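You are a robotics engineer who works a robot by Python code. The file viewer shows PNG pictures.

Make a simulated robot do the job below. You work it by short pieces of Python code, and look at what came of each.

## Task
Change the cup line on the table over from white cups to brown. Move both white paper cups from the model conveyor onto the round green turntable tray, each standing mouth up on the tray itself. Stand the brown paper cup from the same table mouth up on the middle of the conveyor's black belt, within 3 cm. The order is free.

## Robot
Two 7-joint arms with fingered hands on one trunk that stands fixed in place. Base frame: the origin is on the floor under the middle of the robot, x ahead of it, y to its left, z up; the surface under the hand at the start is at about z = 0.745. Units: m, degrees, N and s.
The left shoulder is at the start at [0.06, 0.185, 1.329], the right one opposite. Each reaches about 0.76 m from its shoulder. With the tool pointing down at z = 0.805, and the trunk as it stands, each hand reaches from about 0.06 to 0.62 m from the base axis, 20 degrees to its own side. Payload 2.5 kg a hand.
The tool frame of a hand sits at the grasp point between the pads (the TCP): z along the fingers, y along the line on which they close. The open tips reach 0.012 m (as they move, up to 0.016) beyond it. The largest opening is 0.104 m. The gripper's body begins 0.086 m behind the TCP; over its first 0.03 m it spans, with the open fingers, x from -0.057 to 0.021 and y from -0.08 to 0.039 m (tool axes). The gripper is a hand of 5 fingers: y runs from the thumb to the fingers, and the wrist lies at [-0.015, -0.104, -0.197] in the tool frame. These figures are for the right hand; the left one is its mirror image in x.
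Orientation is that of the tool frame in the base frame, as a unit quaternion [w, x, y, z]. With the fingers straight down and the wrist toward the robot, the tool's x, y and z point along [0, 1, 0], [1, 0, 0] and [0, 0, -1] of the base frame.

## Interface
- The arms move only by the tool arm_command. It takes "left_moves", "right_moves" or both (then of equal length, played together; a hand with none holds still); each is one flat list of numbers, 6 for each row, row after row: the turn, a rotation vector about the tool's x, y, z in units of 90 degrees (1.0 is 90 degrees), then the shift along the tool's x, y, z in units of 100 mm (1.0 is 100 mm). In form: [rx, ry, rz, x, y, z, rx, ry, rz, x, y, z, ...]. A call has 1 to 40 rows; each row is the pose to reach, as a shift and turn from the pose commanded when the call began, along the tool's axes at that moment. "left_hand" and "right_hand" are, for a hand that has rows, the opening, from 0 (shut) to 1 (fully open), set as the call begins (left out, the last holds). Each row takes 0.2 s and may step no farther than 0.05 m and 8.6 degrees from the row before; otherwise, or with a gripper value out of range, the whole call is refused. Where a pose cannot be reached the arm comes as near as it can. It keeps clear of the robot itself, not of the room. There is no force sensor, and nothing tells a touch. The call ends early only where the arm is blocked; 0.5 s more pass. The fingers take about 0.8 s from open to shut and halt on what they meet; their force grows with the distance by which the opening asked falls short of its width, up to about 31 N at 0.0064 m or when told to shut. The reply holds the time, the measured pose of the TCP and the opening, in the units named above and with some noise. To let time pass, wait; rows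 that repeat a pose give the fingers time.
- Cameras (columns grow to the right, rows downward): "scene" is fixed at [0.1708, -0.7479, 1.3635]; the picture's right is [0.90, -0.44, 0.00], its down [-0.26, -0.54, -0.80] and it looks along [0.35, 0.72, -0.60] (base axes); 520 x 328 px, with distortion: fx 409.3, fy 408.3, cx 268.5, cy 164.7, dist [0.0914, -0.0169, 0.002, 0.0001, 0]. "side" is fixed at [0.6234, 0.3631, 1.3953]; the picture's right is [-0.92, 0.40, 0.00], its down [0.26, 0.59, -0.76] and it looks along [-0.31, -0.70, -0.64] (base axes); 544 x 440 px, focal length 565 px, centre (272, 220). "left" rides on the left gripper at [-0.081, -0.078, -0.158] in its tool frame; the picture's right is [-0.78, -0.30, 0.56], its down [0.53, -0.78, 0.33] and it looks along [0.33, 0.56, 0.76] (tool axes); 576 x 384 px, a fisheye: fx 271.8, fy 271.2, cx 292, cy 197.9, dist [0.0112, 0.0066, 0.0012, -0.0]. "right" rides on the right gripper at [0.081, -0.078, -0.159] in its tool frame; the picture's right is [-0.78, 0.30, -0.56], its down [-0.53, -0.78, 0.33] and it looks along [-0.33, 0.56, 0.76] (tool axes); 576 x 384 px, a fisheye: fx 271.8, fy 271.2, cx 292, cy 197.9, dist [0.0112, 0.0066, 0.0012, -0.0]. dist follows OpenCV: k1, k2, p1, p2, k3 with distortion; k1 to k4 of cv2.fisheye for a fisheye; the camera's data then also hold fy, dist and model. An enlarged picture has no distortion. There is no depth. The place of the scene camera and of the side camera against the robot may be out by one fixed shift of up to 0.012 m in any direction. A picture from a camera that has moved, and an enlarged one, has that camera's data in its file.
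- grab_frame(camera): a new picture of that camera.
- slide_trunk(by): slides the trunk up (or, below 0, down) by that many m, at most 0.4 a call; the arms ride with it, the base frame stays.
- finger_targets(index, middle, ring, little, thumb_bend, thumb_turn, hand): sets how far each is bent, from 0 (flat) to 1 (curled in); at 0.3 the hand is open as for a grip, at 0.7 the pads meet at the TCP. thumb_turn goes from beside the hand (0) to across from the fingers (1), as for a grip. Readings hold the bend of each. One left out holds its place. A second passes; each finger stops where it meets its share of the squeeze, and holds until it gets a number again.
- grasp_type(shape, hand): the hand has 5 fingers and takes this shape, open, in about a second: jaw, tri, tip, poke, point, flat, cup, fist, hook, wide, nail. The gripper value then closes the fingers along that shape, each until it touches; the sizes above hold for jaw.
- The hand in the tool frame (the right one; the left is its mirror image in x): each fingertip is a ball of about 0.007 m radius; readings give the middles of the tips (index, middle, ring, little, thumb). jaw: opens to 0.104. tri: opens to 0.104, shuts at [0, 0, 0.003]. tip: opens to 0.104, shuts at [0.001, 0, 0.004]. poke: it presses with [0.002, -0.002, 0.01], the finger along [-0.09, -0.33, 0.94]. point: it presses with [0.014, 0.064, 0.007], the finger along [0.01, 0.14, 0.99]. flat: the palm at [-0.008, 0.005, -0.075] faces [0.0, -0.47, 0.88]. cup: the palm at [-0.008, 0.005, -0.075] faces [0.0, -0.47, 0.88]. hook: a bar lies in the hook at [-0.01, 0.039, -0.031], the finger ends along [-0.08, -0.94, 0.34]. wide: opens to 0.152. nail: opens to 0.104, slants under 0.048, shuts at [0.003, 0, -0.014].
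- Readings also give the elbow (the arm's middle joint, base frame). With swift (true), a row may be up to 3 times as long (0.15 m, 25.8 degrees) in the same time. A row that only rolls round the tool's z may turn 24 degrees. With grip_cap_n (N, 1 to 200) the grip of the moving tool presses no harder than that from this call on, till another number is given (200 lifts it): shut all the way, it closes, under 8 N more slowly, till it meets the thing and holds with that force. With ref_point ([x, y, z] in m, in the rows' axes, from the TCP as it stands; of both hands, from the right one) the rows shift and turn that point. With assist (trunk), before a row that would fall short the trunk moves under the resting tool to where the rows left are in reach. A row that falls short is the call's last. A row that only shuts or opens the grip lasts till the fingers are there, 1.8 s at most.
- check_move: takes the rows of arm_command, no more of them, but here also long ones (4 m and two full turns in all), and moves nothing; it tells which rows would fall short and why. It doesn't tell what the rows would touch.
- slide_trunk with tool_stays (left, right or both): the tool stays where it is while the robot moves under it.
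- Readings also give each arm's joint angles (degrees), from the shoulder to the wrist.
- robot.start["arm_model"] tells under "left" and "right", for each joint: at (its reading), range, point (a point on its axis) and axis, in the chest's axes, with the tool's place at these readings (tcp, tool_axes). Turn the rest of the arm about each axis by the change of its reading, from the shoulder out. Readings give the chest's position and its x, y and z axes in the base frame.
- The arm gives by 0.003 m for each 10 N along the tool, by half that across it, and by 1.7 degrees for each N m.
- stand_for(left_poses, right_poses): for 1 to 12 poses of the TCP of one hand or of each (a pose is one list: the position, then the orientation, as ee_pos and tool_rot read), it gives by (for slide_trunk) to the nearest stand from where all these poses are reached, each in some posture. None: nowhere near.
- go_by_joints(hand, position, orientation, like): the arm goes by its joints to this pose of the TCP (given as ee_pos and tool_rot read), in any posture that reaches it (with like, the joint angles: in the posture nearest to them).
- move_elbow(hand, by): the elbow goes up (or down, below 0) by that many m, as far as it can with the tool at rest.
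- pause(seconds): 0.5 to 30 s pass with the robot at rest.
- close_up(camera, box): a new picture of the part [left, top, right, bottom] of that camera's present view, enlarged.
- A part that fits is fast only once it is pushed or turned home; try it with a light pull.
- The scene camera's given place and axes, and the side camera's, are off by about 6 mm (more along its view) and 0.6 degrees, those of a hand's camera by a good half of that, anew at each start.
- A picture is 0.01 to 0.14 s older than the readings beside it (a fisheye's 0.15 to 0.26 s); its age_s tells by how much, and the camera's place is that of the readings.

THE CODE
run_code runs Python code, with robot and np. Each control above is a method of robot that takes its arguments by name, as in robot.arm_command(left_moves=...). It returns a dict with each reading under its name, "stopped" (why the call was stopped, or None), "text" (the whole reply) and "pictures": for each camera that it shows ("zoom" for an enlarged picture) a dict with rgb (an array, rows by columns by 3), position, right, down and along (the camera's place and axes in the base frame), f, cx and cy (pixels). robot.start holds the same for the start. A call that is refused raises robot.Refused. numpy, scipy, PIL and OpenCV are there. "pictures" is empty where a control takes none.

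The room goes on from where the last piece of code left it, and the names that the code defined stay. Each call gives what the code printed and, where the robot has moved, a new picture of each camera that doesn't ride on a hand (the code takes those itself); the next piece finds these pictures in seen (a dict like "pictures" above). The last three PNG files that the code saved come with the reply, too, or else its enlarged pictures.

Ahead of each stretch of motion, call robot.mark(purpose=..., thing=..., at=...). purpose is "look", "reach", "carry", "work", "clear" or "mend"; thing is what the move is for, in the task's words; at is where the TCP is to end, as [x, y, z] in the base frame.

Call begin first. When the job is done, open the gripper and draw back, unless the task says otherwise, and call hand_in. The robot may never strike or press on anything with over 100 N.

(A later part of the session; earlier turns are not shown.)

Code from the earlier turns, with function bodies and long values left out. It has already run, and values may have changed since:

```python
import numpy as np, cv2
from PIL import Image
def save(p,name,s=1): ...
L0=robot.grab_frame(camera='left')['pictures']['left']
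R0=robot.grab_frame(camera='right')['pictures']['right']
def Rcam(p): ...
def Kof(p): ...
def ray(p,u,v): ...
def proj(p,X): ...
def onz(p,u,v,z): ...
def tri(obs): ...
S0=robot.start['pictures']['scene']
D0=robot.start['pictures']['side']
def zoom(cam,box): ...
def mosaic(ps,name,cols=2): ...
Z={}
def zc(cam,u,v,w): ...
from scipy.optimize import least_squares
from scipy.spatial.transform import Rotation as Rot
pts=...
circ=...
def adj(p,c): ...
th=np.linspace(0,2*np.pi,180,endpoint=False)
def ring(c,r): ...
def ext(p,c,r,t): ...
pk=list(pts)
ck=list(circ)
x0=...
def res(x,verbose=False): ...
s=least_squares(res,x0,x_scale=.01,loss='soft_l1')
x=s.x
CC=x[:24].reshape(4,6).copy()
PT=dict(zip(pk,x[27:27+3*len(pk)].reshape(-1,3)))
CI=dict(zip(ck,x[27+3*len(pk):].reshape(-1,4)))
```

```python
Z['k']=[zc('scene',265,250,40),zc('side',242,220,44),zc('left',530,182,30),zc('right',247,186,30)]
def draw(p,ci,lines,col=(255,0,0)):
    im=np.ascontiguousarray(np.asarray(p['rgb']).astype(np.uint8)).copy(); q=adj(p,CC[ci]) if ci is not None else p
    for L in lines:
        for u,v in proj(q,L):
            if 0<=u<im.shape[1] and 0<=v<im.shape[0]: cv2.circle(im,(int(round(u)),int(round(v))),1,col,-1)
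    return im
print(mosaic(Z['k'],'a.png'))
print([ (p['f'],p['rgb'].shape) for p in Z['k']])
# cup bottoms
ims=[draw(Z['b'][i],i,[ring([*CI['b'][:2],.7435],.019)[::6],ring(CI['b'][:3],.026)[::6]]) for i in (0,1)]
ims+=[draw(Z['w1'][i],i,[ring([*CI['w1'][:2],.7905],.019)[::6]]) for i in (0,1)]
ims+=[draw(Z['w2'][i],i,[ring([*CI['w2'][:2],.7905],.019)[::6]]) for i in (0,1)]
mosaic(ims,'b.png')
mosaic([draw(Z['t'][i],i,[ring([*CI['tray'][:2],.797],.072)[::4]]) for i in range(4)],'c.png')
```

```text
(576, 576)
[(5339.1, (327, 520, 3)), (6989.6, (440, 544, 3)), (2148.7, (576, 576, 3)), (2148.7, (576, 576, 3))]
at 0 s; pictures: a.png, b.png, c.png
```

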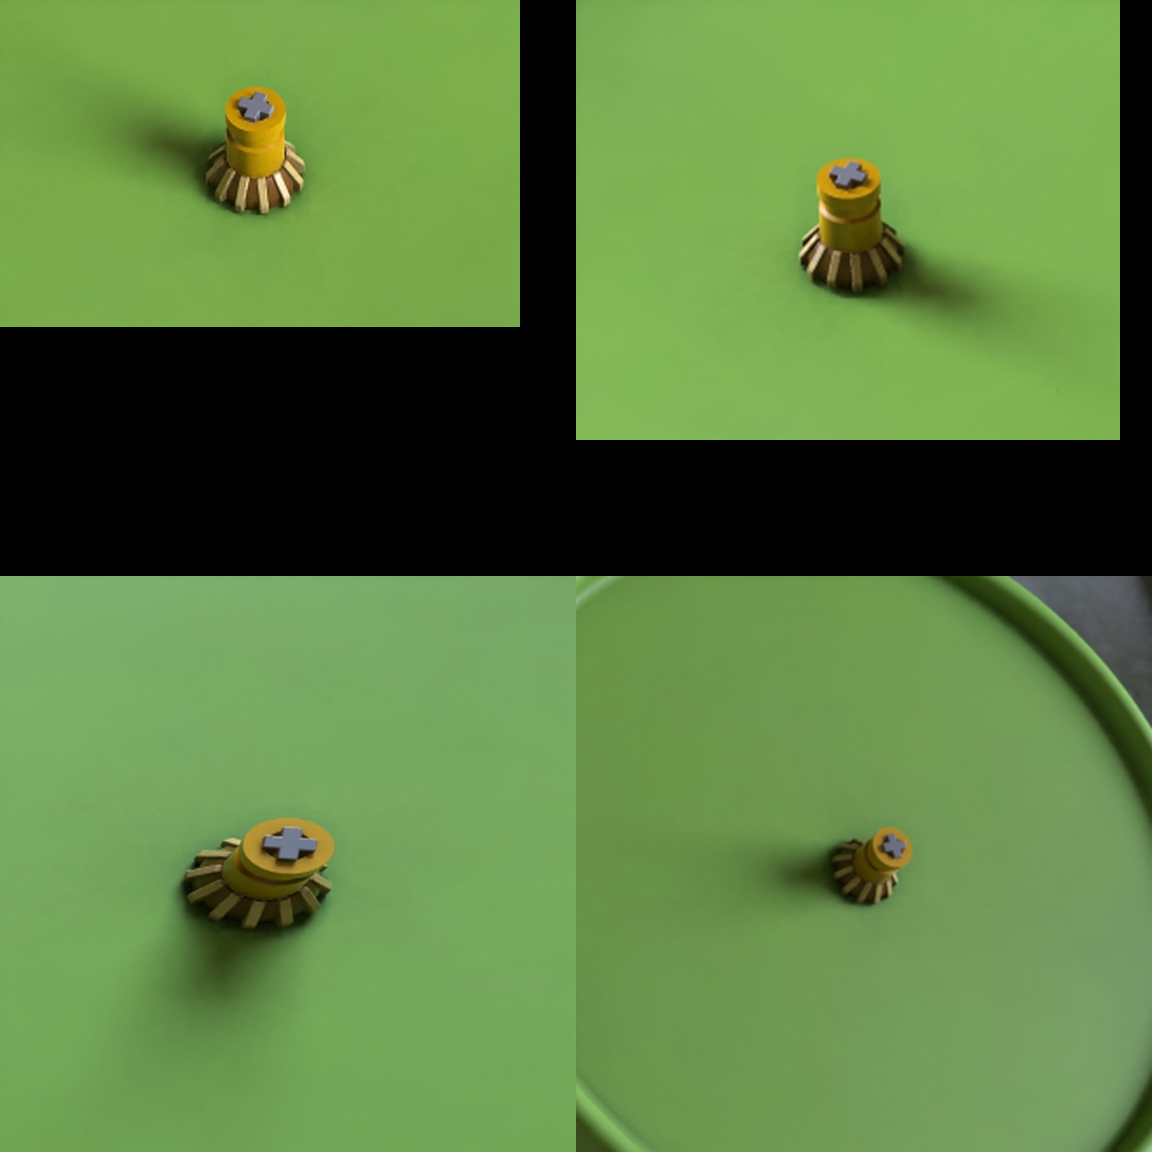

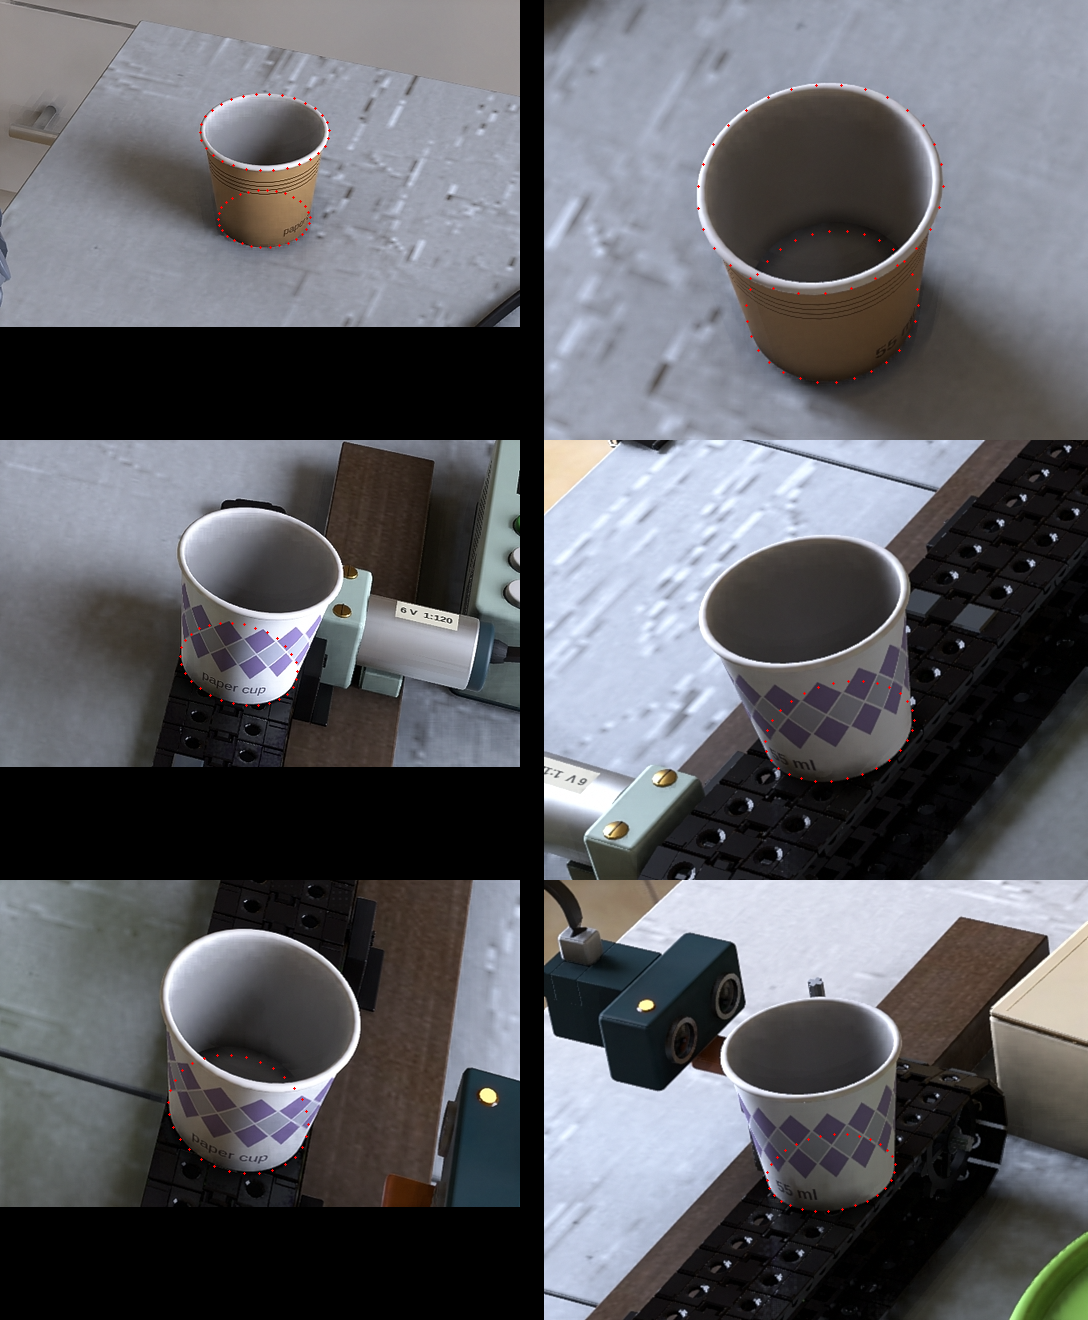

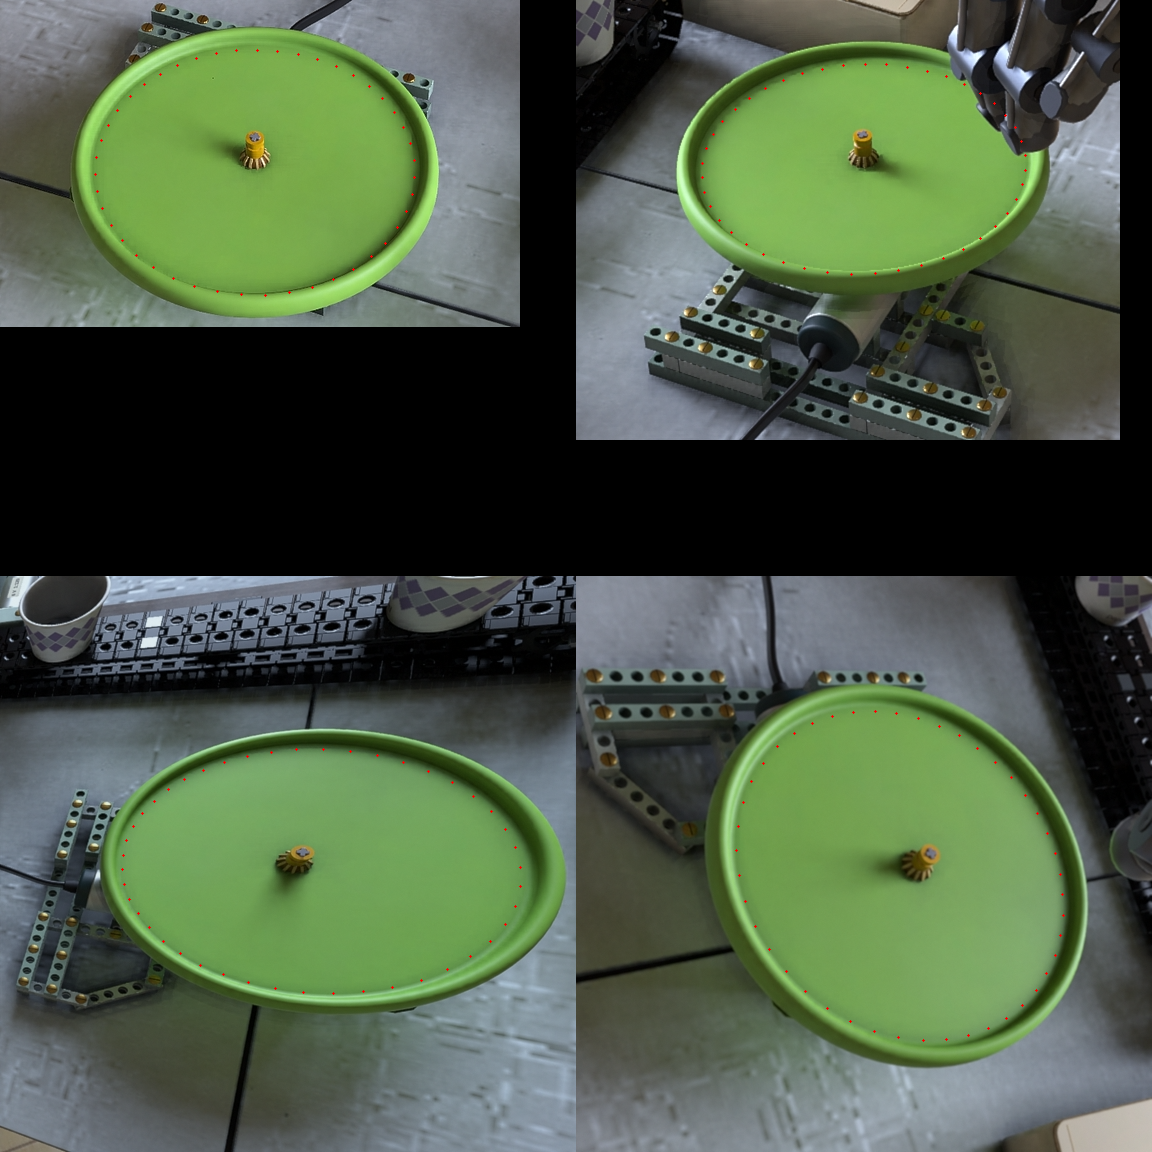

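```python
A=lambda p,i: adj(p,CC[i])
top,_=tri([(A(Z['k'][0],0),255.5,105),(A(Z['k'][1],1),272.5,175),(A(Z['k'][2],2),289.5,269),(A(Z['k'][3],3),317.5,270)]);print(top,_)
def f(q):
    r=[]
    for i,o in ((0,[205,306,214]),(1,[223,329,293])):
        e=ext(A(Z['k'][i],i),q[:3],q[3],0);r+=list(e[[0,1,3]]-o)
    return r
s=least_squares(f,[.3844,-.298,.798,.006]);print('gear',s.x,s.fun)
U=np.array([*(CI['w1'][:2]-CI['w2'][:2]),0]);U/=np.linalg.norm(U);N=np.array([U[1],-U[0],0]);print(U,N,np.degrees(np.arctan2(U[1],U[0])))
def bf(X,o=CI['w2'][:3]): d=X-o; return np.array([d@U,d@N,X[2]])
for nm,ob in {'sens front top +u':[(A(Z['w2'][0],0),466,189),(A(Z['w2'][1],1),97,152)],
 'sens back top +u':[(A(Z['c2'][0],0),324,194),(A(Z['w2'][1],1),57,136)],
 'axle top':[(A(Z['w2'][1],1),272,101),(A(Z['c'][3],3),470,298),(A(Z['w2'][2],2),490,442)],
 'orange':[(A(Z['w2'][0],0),387,295),(A(Z['w2'][1],1),172,190)],
 }.items():
    X,e=tri(ob);print(nm,X,bf(X),e)
AM=robot.start['arm_model']
def fk(side,q,chest):
    m=AM[side];T=np.eye(4);js=[]
    for a,p,ax,qq in zip(m['at'],m['point'],m['axis'],q):
        p=np.array(p);ax=np.array(ax)/np.linalg.norm(ax);R=Rot.from_rotvec(ax*np.radians(qq-a)).as_matrix()
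        js.append(T[:3,:3]@p+T[:3,3]+chest)
        M=np.eye(4);M[:3,:3]=R;M[:3,3]=p-R@p;T=T@M
    return T[:3,:3]@np.array(m['tcp'])+T[:3,3]+chest,T[:3,:3]@np.array(m['tool_axes']).T,np.array(js)
R_down=np.array([[0,1,0],[1,0,0],[0,0,-1.]]).T
def Ry(yaw,pitch=0,roll=0):
    # yaw about the vertical; pitch>0 tips the fingers forward (toward tool +y); roll about tool y
    return Rot.from_euler('z',yaw,degrees=True).as_matrix()@R_down@Rot.from_euler('xy',[-pitch,roll],degrees=True).as_matrix()
def quat(R): q=Rot.from_matrix(R).as_quat(); return [float(q[3]),*map(float,q[:3])]
def Rq(q): return Rot.from_quat([*q[1:],q[0]]).as_matrix()
def ik(side,P,R,chest,q0):
    lo,hi=np.array(AM[side]['range']).T
    def f(q):
        p,r,_=fk(side,q,chest);return np.r_[(p-P)*1000,Rot.from_matrix(r@R.T).as_rotvec()*200,(q-q0)*.003]
    s=least_squares(f,np.clip(q0,lo+1.1,hi-1.1),bounds=(lo+1,hi-1));return s.x,np.linalg.norm(s.fun[:6])
W2=np.array([*CI['w2'][:2],.826]);W1=np.array([*CI['w1'][:2],.826]);BR=np.array([*CI['b'][:2],.779]);MID=(W1+W2)/2
TC=np.array([*CI['tray'][:2],.834])
q0=np.array(robot.start['right_joint angles'])
for dz in (0,-.1,-.15,-.2,-.25):
    ch=np.array([0,0,1.3285+dz]);print('dz',dz)
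    for nm,P,y in (('w2',W2,45),('w2',W2,30),('w1',W1,0),('w1',W1,20),('br',BR,15),('mid',MID,0),('tr',TC,0),('tr',TC,30)):
        q,e=ik('right',P,Ry(y),ch,np.array([10,30,20,70,20,-60,0.]));print(' ',nm,y,q.round(0),round(e,1),fk('right',q,ch)[2][3])
```

```text
[ 0.3844 -0.2976  0.8136] [0.0001, 0.0001, 0.0001, 0.0002]
gear [ 0.3845 -0.2978  0.7995  0.007 ] [ 0.6026 -0.1502 -0.0235 -0.1492  0.5753  0.    ]
[0.7087 0.7055 0.    ] [ 0.7055 -0.7087  0.    ] 44.87121225707825
sens front top +u [ 0.5184 -0.4813  0.83  ] [0.0042 0.0546 0.83  ] [0.001, 0.001]
sens back top +u [ 0.5289 -0.4929  0.8319] [0.0034 0.0702 0.8319] [0.0005, 0.0005]
axle top [ 0.4595 -0.5145  0.8119] [-0.061   0.0366  0.8119] [0.0002, 0.0003, 0.0004]
orange [ 0.4962 -0.4867  0.8058] [-0.0154  0.0428  0.8058] [0.003, 0.003]
dz 0
  w2 45 [  43.   36.  -10.    9.   81.  -57. -107.] 35.1 [ 0.225  -0.3417  1.1818]
  w2 30 [ 42.  35.   2.   9.  72. -52. -96.] 19.1 [ 0.2224 -0.3404  1.1775]
  w1 0 [ 50.  15.   1.   9.  35. -24. -37.] 18.9 [ 0.2716 -0.2574  1.1759]
  w1 20 [ 50.  19. -11.   9.  64. -32. -68.] 33.6 [ 0.2696 -0.2686  1.1788]
  br 15 [ 25.  -9.  -6.  41.  -3. -30.  -5.] 0.0 [ 0.1903 -0.1391  1.0957]
  mid 0 [ 40.  21.  17.  22.  34. -36. -48.] 0.0 [ 0.2342 -0.288   1.1486]
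  tr 0 [-12.  20.   8.  94.  26. -47.  -8.] 0.0 [ 0.0255 -0.2788  1.0768]
  tr 30 [ -6.  25.  10.  83.  55. -56. -52.] 0.0 [ 0.0535 -0.3027  1.0847]
dz -0.1
  w2 45 [  54.   39.   13.    9.   49.  -74. -100.] 2.4 [ 0.2389 -0.3595  1.1244]
  w2 30 [ 33.  35.  21.  42.  50. -75. -75.] 0.0 [ 0.1955 -0.345   1.0571]
  w1 0 [ 42.  17.   5.  45.  21. -53. -20.] 0.0 [ 0.2466 -0.2653  1.0495]
  w1 20 [ 53.  19.  13.  24.  31. -54. -55.] 0.0 [ 0.2746 -0.2756  1.0904]
  br 15 [ 19.  -5. -14.  74.  -0. -56.  -0.] 0.0 [ 0.1646 -0.1554  0.9805]
  mid 0 [ 28.  26.   9.  61.  31. -59. -23.] 0.0 [ 0.191  -0.3048  1.024 ]
  tr 0 [-13.  23.  13. 114.  27. -67.  -2.] 0.0 [ 0.0239 -0.2968  0.9846]
  tr 30 [ -9.  32.  14. 104.  55. -69. -36.] 0.0 [ 0.044  -0.333   1.0023]
dz -0.15
  w2 45 [ 45.  38.  20.  35.  47. -88. -87.] 0.0 [ 0.2198 -0.3567  1.0432]
  w2 30 [ 31.  37.  20.  53.  52. -82. -66.] 0.0 [ 0.1858 -0.3543  1.0087]
  w1 0 [ 42.  19.   4.  56.  20. -63. -15.] 0.0 [ 0.2442 -0.2726  1.0005]
  w1 20 [ 49.  20.   7.  42.  33. -66. -45.] 0.0 [ 0.2629 -0.2814  1.0273]
  br 15 [ 20.  -4. -16.  84.   1. -67.   2.] 0.0 [ 0.1703 -0.1618  0.9323]
  mid 0 [ 29.  28.   9.  70.  31. -68. -19.] 0.0 [ 0.1911 -0.3146  0.9802]
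  tr 0 [-10.  26.  16. 121.  30. -78.   1.] 0.0 [ 0.0361 -0.309   0.939 ]
  tr 30 [ -7.  35.  17. 111.  57. -77. -30.] 0.0 [ 0.0513 -0.3446  0.9599]
dz -0.2
  w2 45 [ 44.  40.  17.  45.  51. -94. -79.] 0.0 [ 0.2146 -0.3638  0.9963]
  w2 30 [ 33.  40.  19.  60.  54. -88. -59.] 0.0 [ 0.1852 -0.3642  0.9687]
  w1 0 [ 44.  20.   3.  63.  21. -72. -12.] 0.0 [ 0.2497 -0.2791  0.9597]
  w1 20 [ 50.  22.   5.  51.  33. -74. -39.] 0.0 [ 0.2637 -0.2883  0.983 ]
  br 15 [ 23.  -3. -17.  91.   2. -77.   4.] 0.0 [ 0.1838 -0.1662  0.8884]
  mid 0 [ 32.  30.   9.  75.  32. -77. -15.] 0.0 [ 0.1982 -0.3237  0.9415]
  tr 0 [ -5.  30.  18. 127.  34. -88.   5.] 0.0 [ 0.0573 -0.3238  0.896 ]
  tr 30 [ -3.  38.  20. 116.  60. -85. -25.] 0.0 [ 0.0663 -0.3562  0.9188]
dz -0.25
  w2 45 [  47.   42.   16.   50.   52. -100.  -73.] 0.0 [ 0.2173 -0.3706  0.9596]
  w2 30 [ 37.  43.  17.  64.  54. -94. -54.] 0.0 [ 0.1912 -0.3729  0.9343]
  w1 0 [ 48.  21.   2.  67.  21. -80. -11.] 0.0 [ 0.26   -0.2842  0.9253]
  w1 20 [ 53.  23.   4.  55.  33. -81. -35.] 0.0 [ 0.2705 -0.2936  0.9473]
  br 15 [ 28.  -2. -18.  96.   4. -87.   5.] 0.0 [ 0.2033 -0.1684  0.8494]
  mid 0 [ 36.  32.   8.  79.  32. -84. -13.] 0.0 [ 0.2105 -0.3313  0.9074]
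  tr 0 [  2.  34.  19. 130.  39. -98.   9.] 0.0 [ 0.0864 -0.341   0.8588]
  tr 30 [  3.  41.  22. 119.  64. -93. -19.] 0.0 [ 0.0878 -0.3691  0.8819]
at 0 s; pictures: none, as the robot has not moved
```

```python
def pose(P,R): return [*map(float,P),*quat(R)]
up=np.array([0,0,.06])
TA=TC+[0,.042,0];TB=TC+[0,-.042,0]
ps=[pose(W2,Ry(38)),pose(W2+up,Ry(38)),pose(W1,Ry(0)),pose(BR,Ry(10)),pose(MID,Ry(0)),pose(TA,Ry(10)),pose(TB,Ry(0))]
r=robot.stand_for(right_poses=ps);print(r['text'])
Dq=A(D0,1);Sq=A(S0,0)
for nm,uv in {'table corner far near-side':(404,147),'table corner far':(175,103),'table edge':(292,439)}.items(): print(nm,onz(Dq,*uv,.744))
print('dresser foot',onz(Dq,390,197,0),onz(Dq,543,226,0))
print('white dresser',onz(Sq,160,130,0), onz(Sq,140,17,.85),onz(Sq,352,45,.85))
print('box',tri([(A(Z['c'][1],1),396,167),(A(R0,3),333,240)]))
print('cable top',tri([(Sq,456,190),(A(L0,2),440,42)]))
```

```text
by: -0.3
table corner far near-side [-0.0386 -0.4495  0.744 ]
table corner far [ 0.3456 -0.8306  0.744 ]
table edge [0.4574 0.0436 0.744 ]
dresser foot [-0.5398 -1.0937  0.    ] [-0.9678 -0.7064  0.    ]
white dresser [0.5193 1.5219 0.    ] [0.4403 0.9794 0.85  ] [1.0365 0.377  0.85  ]
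box (array([ 0.4049, -0.4992,  0.7874]), [0.0071, 0.0071])
cable top (array([ 0.722 , -0.369 ,  0.8488]), [0.0295, 0.0295])
at 0 s; pictures: scene, side
```

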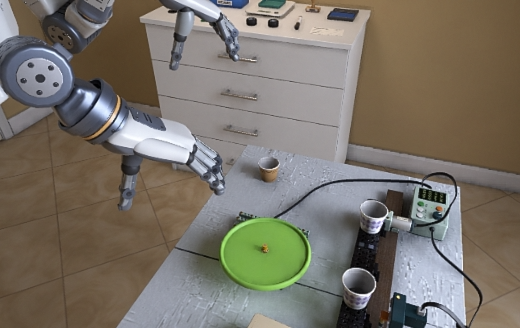

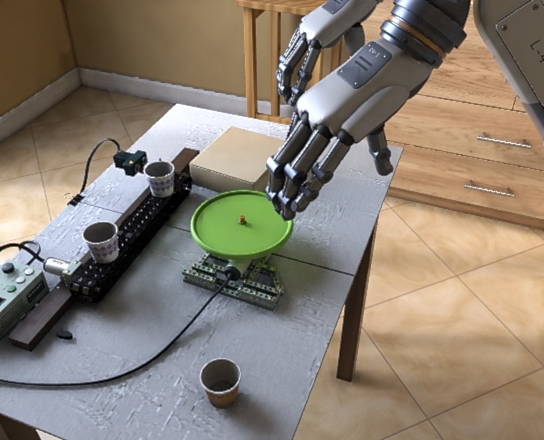

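```python
for nm,P,R in (('w2 45',W2,Ry(45)),('w2 38',W2,Ry(38)),('w2 30',W2,Ry(30)),('w2 25',W2,Ry(25)),('w2 30 up',W2+up,Ry(30)),('w1 0',W1,Ry(0)),('w1 -20',W1,Ry(-20)),('br',BR,Ry(10)),('mid',MID,Ry(0)),('mid-20',MID,Ry(-20)),('ta',TA,Ry(10)),('tb',TB,Ry(0))):
    r=robot.stand_for(right_poses=[pose(P,R)]);print(nm,r['text'])
print(r.keys())
```

```text
w2 45 by: -0.3
w2 38 by: -0.3
w2 30 by: -0.3
w2 25 by: -0.3
w2 30 up by: -0.2
w1 0 by: -0.3
w1 -20 by: -0.3
br by: -0.3
mid by: -0.3
mid-20 by: -0.2
ta by: 0.0
tb by: 0.0
dict_keys(['stopped', 'text', 'by', 'pictures'])
at 0 s; pictures: scene, side
```

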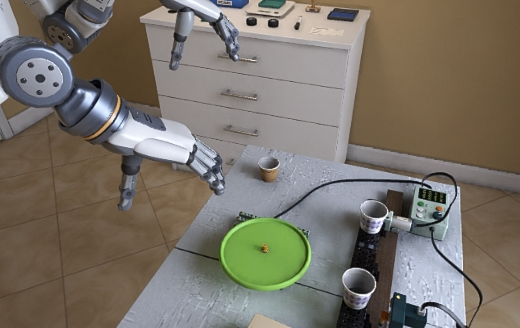

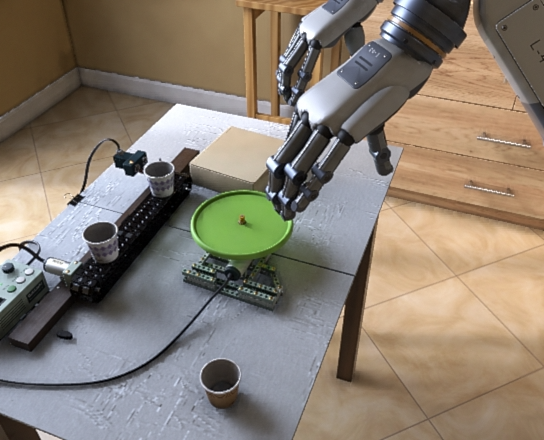

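```python
from scipy.spatial.transform import Slerp
cur={'right':(np.array(robot.start['right_ee_pos']),Rq(robot.start['right_tool_rot'])),'left':(np.array(robot.start['left_ee_pos']),Rq(robot.start['left_tool_rot']))}
def rows(side,poses,base=None):
    P0,R0_=base or cur[side];o=[]
    for P,R in poses:
        o+=list(Rot.from_matrix(R0_.T@R).as_rotvec()/(np.pi/2))+list(R0_.T@(np.array(P)-P0)/.1)
    return [float(v) for v in o]
for dz in (-.13,-.16,-.2):
    o=np.array([0,0,-dz])
    seq=[(W2+up,38),(W2,38),(W2+up,38),(TA+up,10),(TA,10),(TA+up,10),(W1+up,0),(W1,0),(W1+up,0),(TB+up,0),(TB,0),(TB+up,0),(BR+up,10),(BR,10),(BR+2*up,10),(MID+up,0),(MID,0)]
    r=robot.check_move(right_moves=rows('right',[(P+o,Ry(y)) for P,y in seq]));print(dz,r['text'])
```

```text
-0.13 right hand would fall short: row 13, 14, 15 (row 13: the arm would meet the other arm; short by 0.006 m and 0.0 degrees; another posture of the arm reaches the last pose; with assist the robot looks for a place from which the rows are in reach)
right fingertips at the last pose, as now bent (base frame): [[0.597, -0.379, 0.952], [0.598, -0.396, 0.951], [0.598, -0.413, 0.955], [0.596, -0.428, 0.974], [0.48, -0.385, 0.953]]
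-0.16 right hand would fall short: row 14 (row 14: the arm would meet the other arm; short by 0.039 m and 0.0 degrees; another posture of the arm reaches the last pose; with assist the robot looks for a place from which the rows are in reach)
right fingertips at the last pose, as now bent (base frame): [[0.597, -0.379, 0.982], [0.598, -0.396, 0.981], [0.598, -0.413, 0.985], [0.596, -0.428, 1.004], [0.48, -0.385, 0.983]]
-0.2 every row is in reach
right fingertips at the last pose, as now bent (base frame): [[0.597, -0.379, 1.022], [0.598, -0.396, 1.021], [0.598, -0.413, 1.025], [0.596, -0.428, 1.044], [0.48, -0.385, 1.023]]
at 0 s; pictures: scene, side
```

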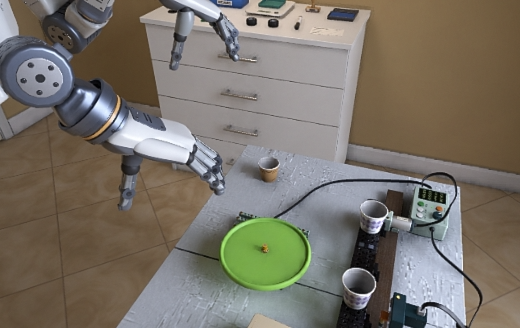

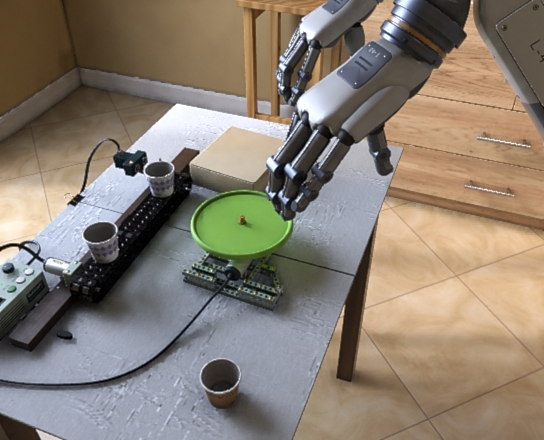

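```python
robot.mark(purpose='reach',thing='white paper cup',at=[float(v) for v in W2])
r=robot.grasp_type(shape='tri',hand='right');print(r['text'])
r=robot.slide_trunk(by=-0.14);print(r['text'])
Rp=robot.grab_frame(camera='right')['pictures']['right'];save(Rp,'a.png',2)
u,v=proj(Sq,np.array(r['right_ee_pos'])+[0,0,.03])[0]
p=zc('scene',u,v,170);save(p,'b.png',2)
u,v=proj(Dq,np.array(r['right_ee_pos'])+[0,0,.03])[0]
p=zc('side',u,v,130);save(p,'c.png',2)
```

```text
time_s: 0.9
left_ee_pos: [0.3835, -0.0297, 1.0573]
left_tool_rot: [0.0, 0.707, 0.707, 0.0]
left_width: 0.1037
left_shape: jaw
left_bend: [0.3, 0.3, 0.3, 0.3, 0.3, 0.97]
left_fingertips: [[-0.0059, 0.058, 0.0029], [0.0112, 0.0592, 0.0037], [0.0288, 0.0603, 0.0005], [0.0432, 0.0565, -0.0186], [-0.0001, -0.0596, 0.0021]]
left_joint angles: [23.9, -2.2, -48.9, 118.6, -12.1, -111.1, 43.5]
left_elbow: [0.1817, 0.1607, 1.0867]
right_ee_pos: [0.235, -0.3029, 0.9977]
right_tool_rot: [-0.001, 0.706, 0.709, 0.001]
right_width: 0.1025
right_shape: tri
right_bend: [0.31, 0.3, 0.92, 0.92, 0.3, 0.97]
right_fingertips: [[0.008, 0.0579, 0.003], [-0.0086, 0.059, 0.0032], [-0.0242, -0.0074, -0.0498], [-0.0356, -0.0083, -0.0556], [-0.0004, -0.0589, 0.0019]]
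right_joint angles: [-64.3, 35.1, 36.6, 143.8, 40.0, -50.7, 12.9]
right_elbow: [-0.1264, -0.3492, 1.2229]
trunk travel left (down, up): [-0.724, 0.216]
chest position: [-0.0001, -0.0, 1.3285]
chest axes: [[1.0, 0.0, 0.0], [0.0, 1.0, 0.0], [0.0, 0.0, 1.0]]
time_s: 3.2
left_ee_pos: [0.3828, -0.0301, 0.9203]
left_tool_rot: [0.0, 0.707, 0.707, 0.0]
left_width: 0.1037
left_shape: jaw
left_bend: [0.3, 0.3, 0.3, 0.3, 0.3, 0.97]
left_fingertips: [[-0.0059, 0.058, 0.0029], [0.0112, 0.0592, 0.0037], [0.0288, 0.0603, 0.0005], [0.0432, 0.0565, -0.0186], [-0.0001, -0.0596, 0.0021]]
left_joint angles: [24.0, -2.1, -48.9, 118.7, -12.0, -111.1, 43.6]
left_elbow: [0.1839, 0.1598, 0.9509]
right_ee_pos: [0.2359, -0.3026, 0.8573]
right_tool_rot: [-0.001, 0.706, 0.709, 0.001]
right_width: 0.1025
right_shape: tri
right_bend: [0.31, 0.3, 0.95, 0.96, 0.3, 0.97]
right_fingertips: [[0.008, 0.0579, 0.003], [-0.0086, 0.059, 0.0032], [-0.0248, -0.008, -0.0555], [-0.0357, -0.0086, -0.0618], [-0.0001, -0.06, 0.0022]]
right_joint angles: [-64.4, 35.2, 36.7, 143.8, 40.0, -50.6, 13.0]
right_elbow: [-0.1255, -0.3515, 1.0824]
trunk travel left (down, up): [-0.584, 0.356]
chest position: [-0.0002, 0.0002, 1.1893]
chest axes: [[1.0, 0.0, 0.0], [0.0, 1.0, 0.0], [0.0, 0.0, 1.0]]
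at 3 s; pictures: scene, side, a.png, b.png, c.png
```

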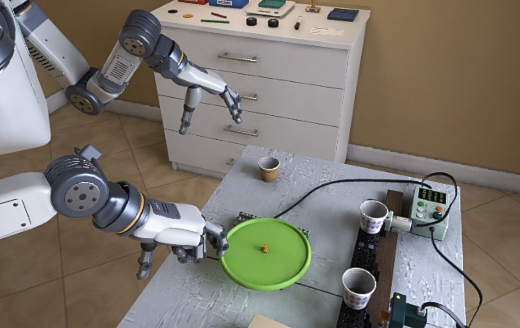

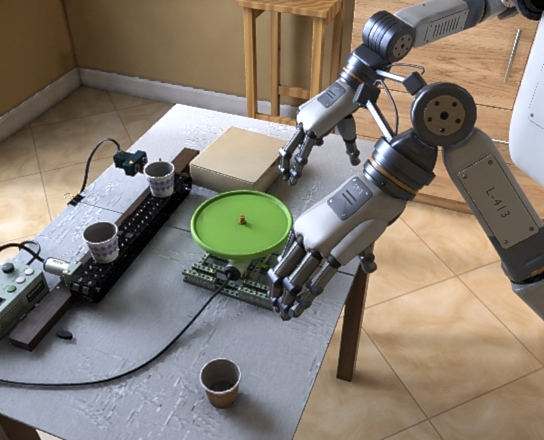

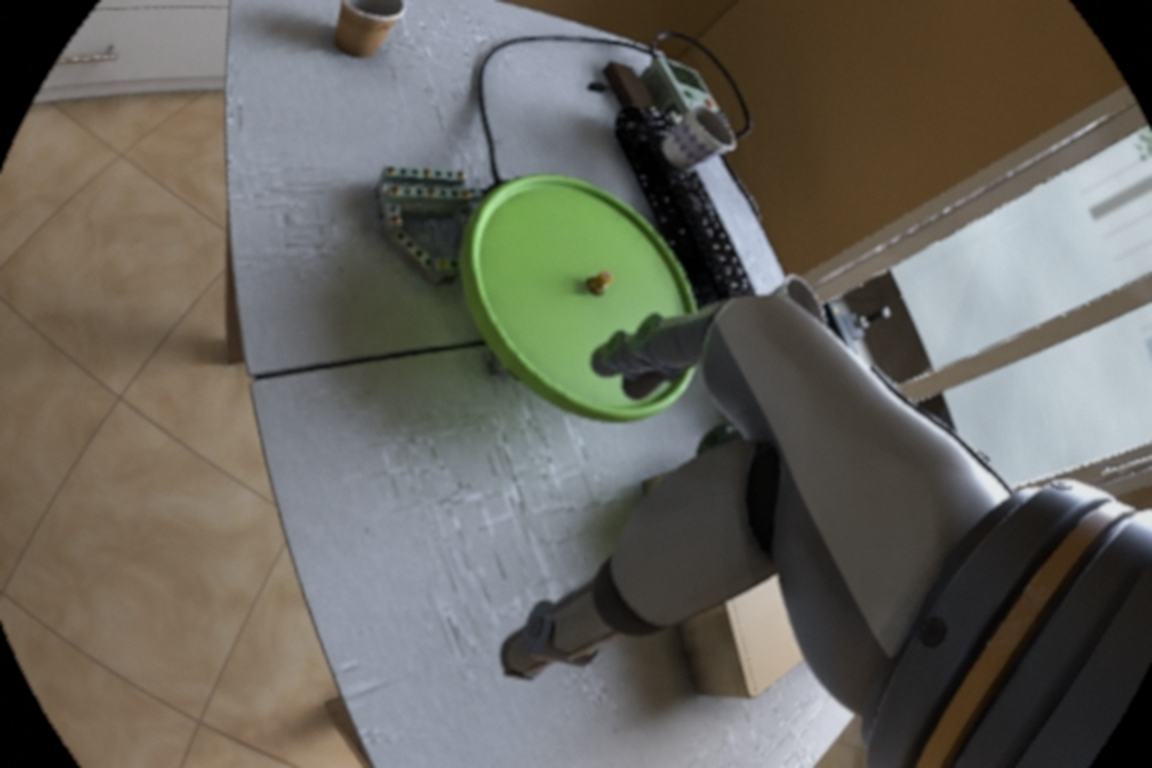

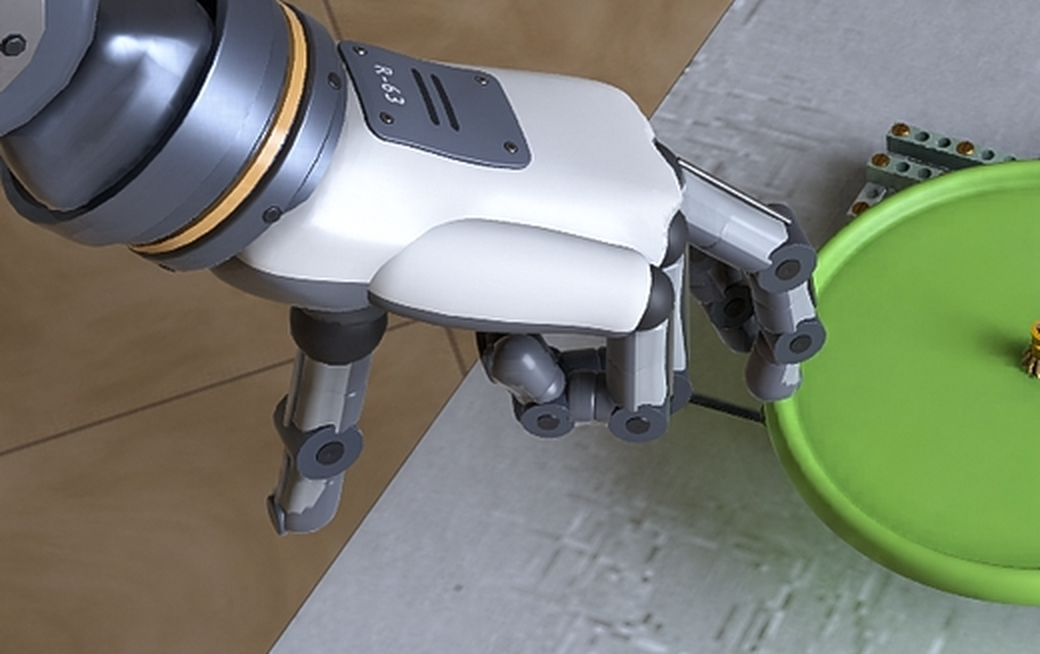

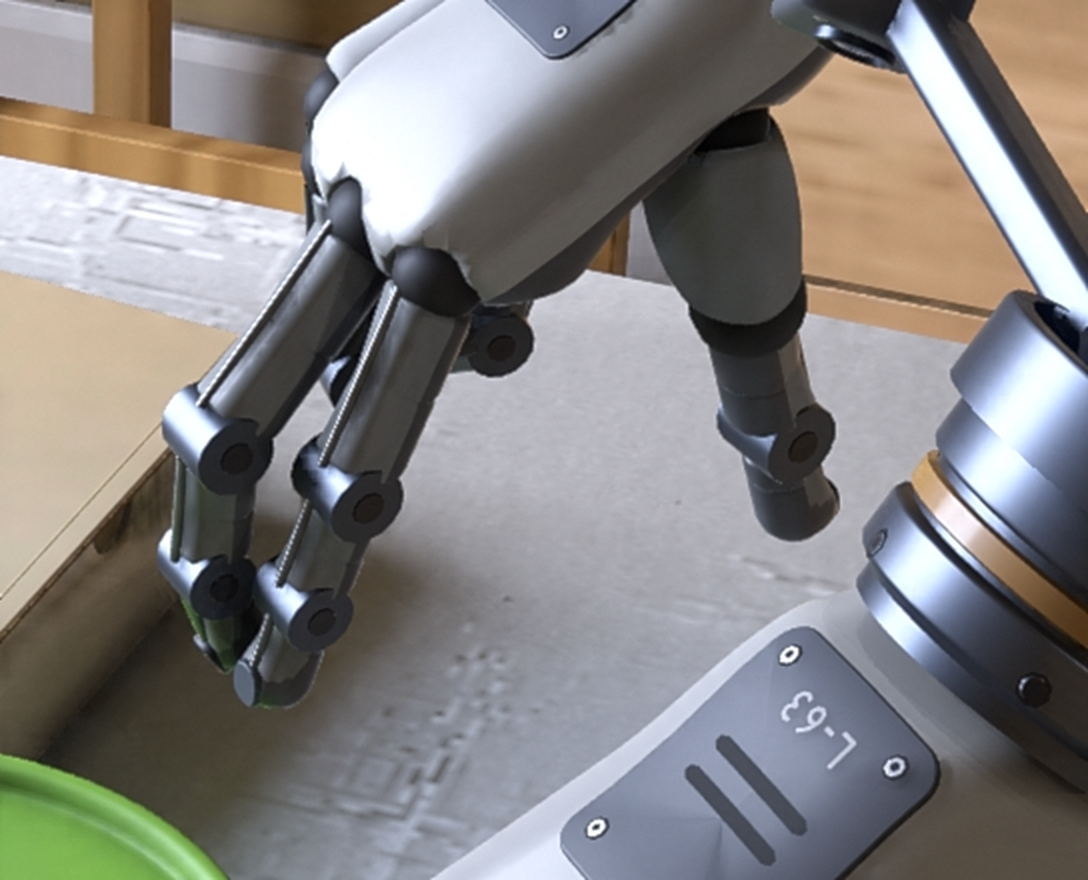

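```python
def upd(r):
    for s in('left','right'): cur[s]=(np.array(r[s+'_ee_pos']),Rq(r[s+'_tool_rot']))
upd(r)
def bez(C,t):
    C=[np.array(c,float) for c in C]
    while len(C)>1: C=[a*(1-t)+b*t for a,b in zip(C[:-1],C[1:])]
    return C[0]
def rounded(W,rad):
    W=[np.array(w,float) for w in W];out=[W[0]]
    rad=np.broadcast_to(rad,(max(len(W)-2,1),))
    for a,b,c,rr in zip(W[:-2],W[1:-1],W[2:],rad):
        la,lc=np.linalg.norm(a-b),np.linalg.norm(c-b)
        p=b+(a-b)/la*min(rr,la*.75 if a is W[0] else la/2);q=b+(c-b)/lc*min(rr*1.5,lc*.75 if c is W[-1] else lc/2)
        out+=[bez([p,b,q],t) for t in np.linspace(0,1,25)]
    return np.array(out+[W[-1]])
def path(W,R0_,R1,rad=.04,vmax=.042,acc=.012,dec=.009,n=None,rot=(0.05,.92)):
    C=rounded(W,rad);s=np.r_[0,np.cumsum(np.linalg.norm(np.diff(C,axis=0),axis=1))];L=s[-1]
    g=np.linspace(0,L,2001);m=(g[1:]+g[:-1])/2
    v=np.minimum(vmax,np.minimum(np.sqrt(2*acc*m),np.sqrt(2*dec*(L-m))));T=np.r_[0,np.cumsum(np.diff(g)/v)]
    n=n or int(np.ceil(T[-1]));ss=np.interp(np.linspace(0,T[-1],n+1)[1:],T,g)
    sl=Slerp([0,1],Rot.from_matrix([R0_,R1]));o=[]
    for x in ss:
        f=np.clip((x/L-rot[0])/(rot[1]-rot[0]),0,1);f=f*f*(3-2*f)
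        o.append((np.array([np.interp(x,s,C[:,i]) for i in range(3)]),sl(f).as_matrix()))
    return o
def brief(r):
    for k in ('stopped','time_s','right_ee_pos','right_tool_rot','right_width','right_bend','right_fingertips','right_joint angles','right_elbow','chest position'): print(k,r.get(k))
Y2=20
H2=np.array([*W2[:2],.868])
P0,Rr=cur['right']
pr=path([P0,(P0+H2)/2+[.03,-.02,.03],H2],Rr,Ry(Y2),rad=.12)
pl=path([cur['left'][0],[.30,.20,.93]],cur['left'][1],Ry(10),n=len(pr))
for a,b in zip(pr,pl): print(a[0],b[0])
c=robot.check_move(right_moves=rows('right',pr),left_moves=rows('left',pl));print(c['text'])
if 'every row is in reach' in c['text'] and 'short' not in c['text']:
    robot.mark(purpose='reach',thing='white paper cup',at=[float(v) for v in W2])
    r=robot.arm_command(right_moves=rows('right',pr),left_moves=rows('left',pl),right_hand=0.78);print(r['text']);upd(r)
    cmd=pr[-1]
    Rp=robot.grab_frame(camera='right')['pictures']['right'];save(Rp,'a.png',2)
```

```text
[ 0.2412 -0.3058  0.8585] [ 0.381  -0.0252  0.9205]
[ 0.256  -0.3148  0.862 ] [ 0.376  -0.0112  0.9211]
[ 0.2804 -0.3296  0.8677] [0.3678 0.0117 0.9221]
[ 0.3135 -0.3497  0.8748] [0.3563 0.0435 0.9234]
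[ 0.3483 -0.3706  0.88  ] [0.3436 0.0787 0.9249]
[ 0.3835 -0.3916  0.8822] [0.331  0.1139 0.9264]
[ 0.4168 -0.4111  0.8809] [0.3199 0.1446 0.9277]
[ 0.443  -0.4263  0.8769] [0.3113 0.1685 0.9287]
[ 0.4616 -0.4369  0.8722] [0.3051 0.1858 0.9294]
[ 0.4728 -0.4433  0.8691] [0.3014 0.1962 0.9298]
[ 0.4769 -0.4456  0.868 ] [0.3  0.2  0.93]
left hand would fall short: row 6, 7, 8, 9, 10, 11 (row 6: joint 4, 6 at its end (1 is at the shoulder); short by 0.014 m and 1.0 degrees; the last pose is in reach with the trunk moved by 0.1 m; with assist the robot looks for a place from which the rows are in reach)
left fingertips at the last pose, as now bent (base frame): [[0.358, 0.204, 0.925], [0.356, 0.221, 0.924], [0.354, 0.238, 0.928], [0.348, 0.252, 0.947], [0.242, 0.19, 0.926]]
right fingertips at the last pose, as now bent (base frame): [[0.529, -0.419, 0.865], [0.535, -0.435, 0.864], [0.478, -0.473, 0.923], [0.482, -0.483, 0.93], [0.42, -0.467, 0.866]]
at 3 s; pictures: scene, side
```

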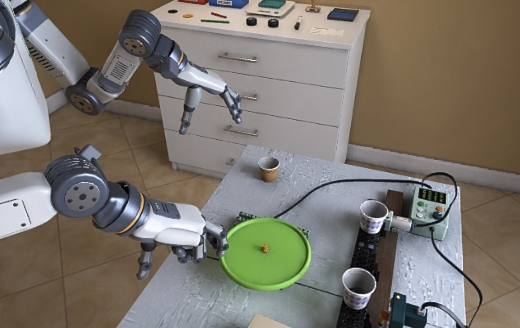

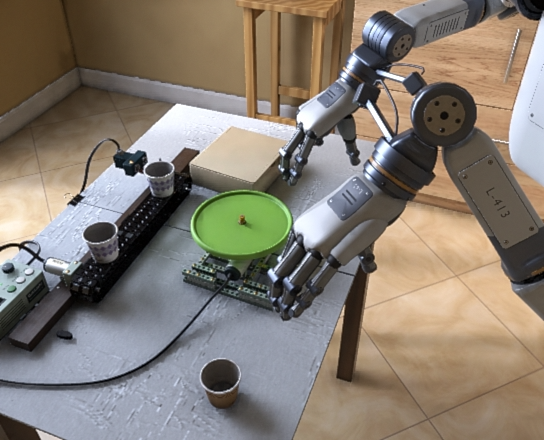

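```python
pl=path([cur['left'][0],[.41,.23,.90]],cur['left'][1],Ry(10),n=len(pr))
c=robot.check_move(right_moves=rows('right',pr),left_moves=rows('left',pl));print(c['text'])
if 'short' not in c['text']:
    robot.mark(purpose='reach',thing='white paper cup',at=[float(v) for v in W2])
    r=robot.arm_command(right_moves=rows('right',pr),left_moves=rows('left',pl),right_hand=0.78);print(r['text']);upd(r)
    cmd=pr[-1]
    Rp=robot.grab_frame(camera='right')['pictures']['right'];save(Rp,'a.png',2)
    u,v=proj(Rp,CI['w2'][:3])[0];pz=zc('right',u,v,110)
    u,v=proj(Dq,W2+[0,0,.02])[0];pd=zc('side',u,v,110)
    u,v=proj(Sq,W2+[0,0,.02])[0];ps_=zc('scene',u,v,130)
    mosaic([draw(pz,None,[ring(CI['w2'][:3],.026)[::6]]),pd,ps_],'b.png')
```

```text
every row is in reach
left fingertips at the last pose, as now bent (base frame): [[0.468, 0.234, 0.895], [0.466, 0.251, 0.894], [0.464, 0.268, 0.898], [0.458, 0.282, 0.917], [0.352, 0.22, 0.896]]
right fingertips at the last pose, as now bent (base frame): [[0.529, -0.419, 0.865], [0.535, -0.435, 0.864], [0.478, -0.473, 0.923], [0.482, -0.483, 0.93], [0.42, -0.467, 0.866]]
time_s: 5.9
left_ee_pos: [0.4103, 0.229, 0.8978]
left_tool_rot: [-0.001, 0.644, 0.765, -0.001]
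left_width: 0.1037
left_shape: jaw
left_bend: [0.3, 0.3, 0.3, 0.3, 0.3, 0.97]
left_fingertips: [[-0.0059, 0.058, 0.0029], [0.0112, 0.0592, 0.0037], [0.0288, 0.0603, 0.0005], [0.0432, 0.0565, -0.0186], [-0.0001, -0.0596, 0.0021]]
left_joint angles: [6.6, 34.5, -8.6, 128.3, 19.0, -92.6, 34.3]
left_elbow: [0.1073, 0.3361, 0.9683]
right_ee_pos: [0.4756, -0.4475, 0.8689]
right_tool_rot: [-0.001, 0.575, 0.818, -0.001]
right_width: 0.0812
right_shape: tri
right_bend: [0.39, 0.38, 0.95, 0.96, 0.39, 0.98]
right_fingertips: [[0.0081, 0.048, 0.0039], [-0.0087, 0.0488, 0.0047], [-0.0248, -0.008, -0.0555], [-0.0357, -0.0086, -0.0618], [0.0001, -0.0482, 0.003]]
right_joint angles: [23.8, 58.3, -10.2, 66.1, 79.8, -62.8, -40.1]
right_elbow: [0.136, -0.4107, 1.0663]
left joints allow a turn about the tool's z of: [220.0, -60.0]
right joints allow a turn about the tool's z of: [150.0, -30.0]
trunk travel left (down, up): [-0.584, 0.356]
chest position: [-0.0007, -0.0004, 1.1905]
chest axes: [[1.0, 0.0, 0.0], [0.0, 1.0, 0.0], [0.0, 0.0, 1.0]]
at 6 s; pictures: scene, side, a.png, b.png
```

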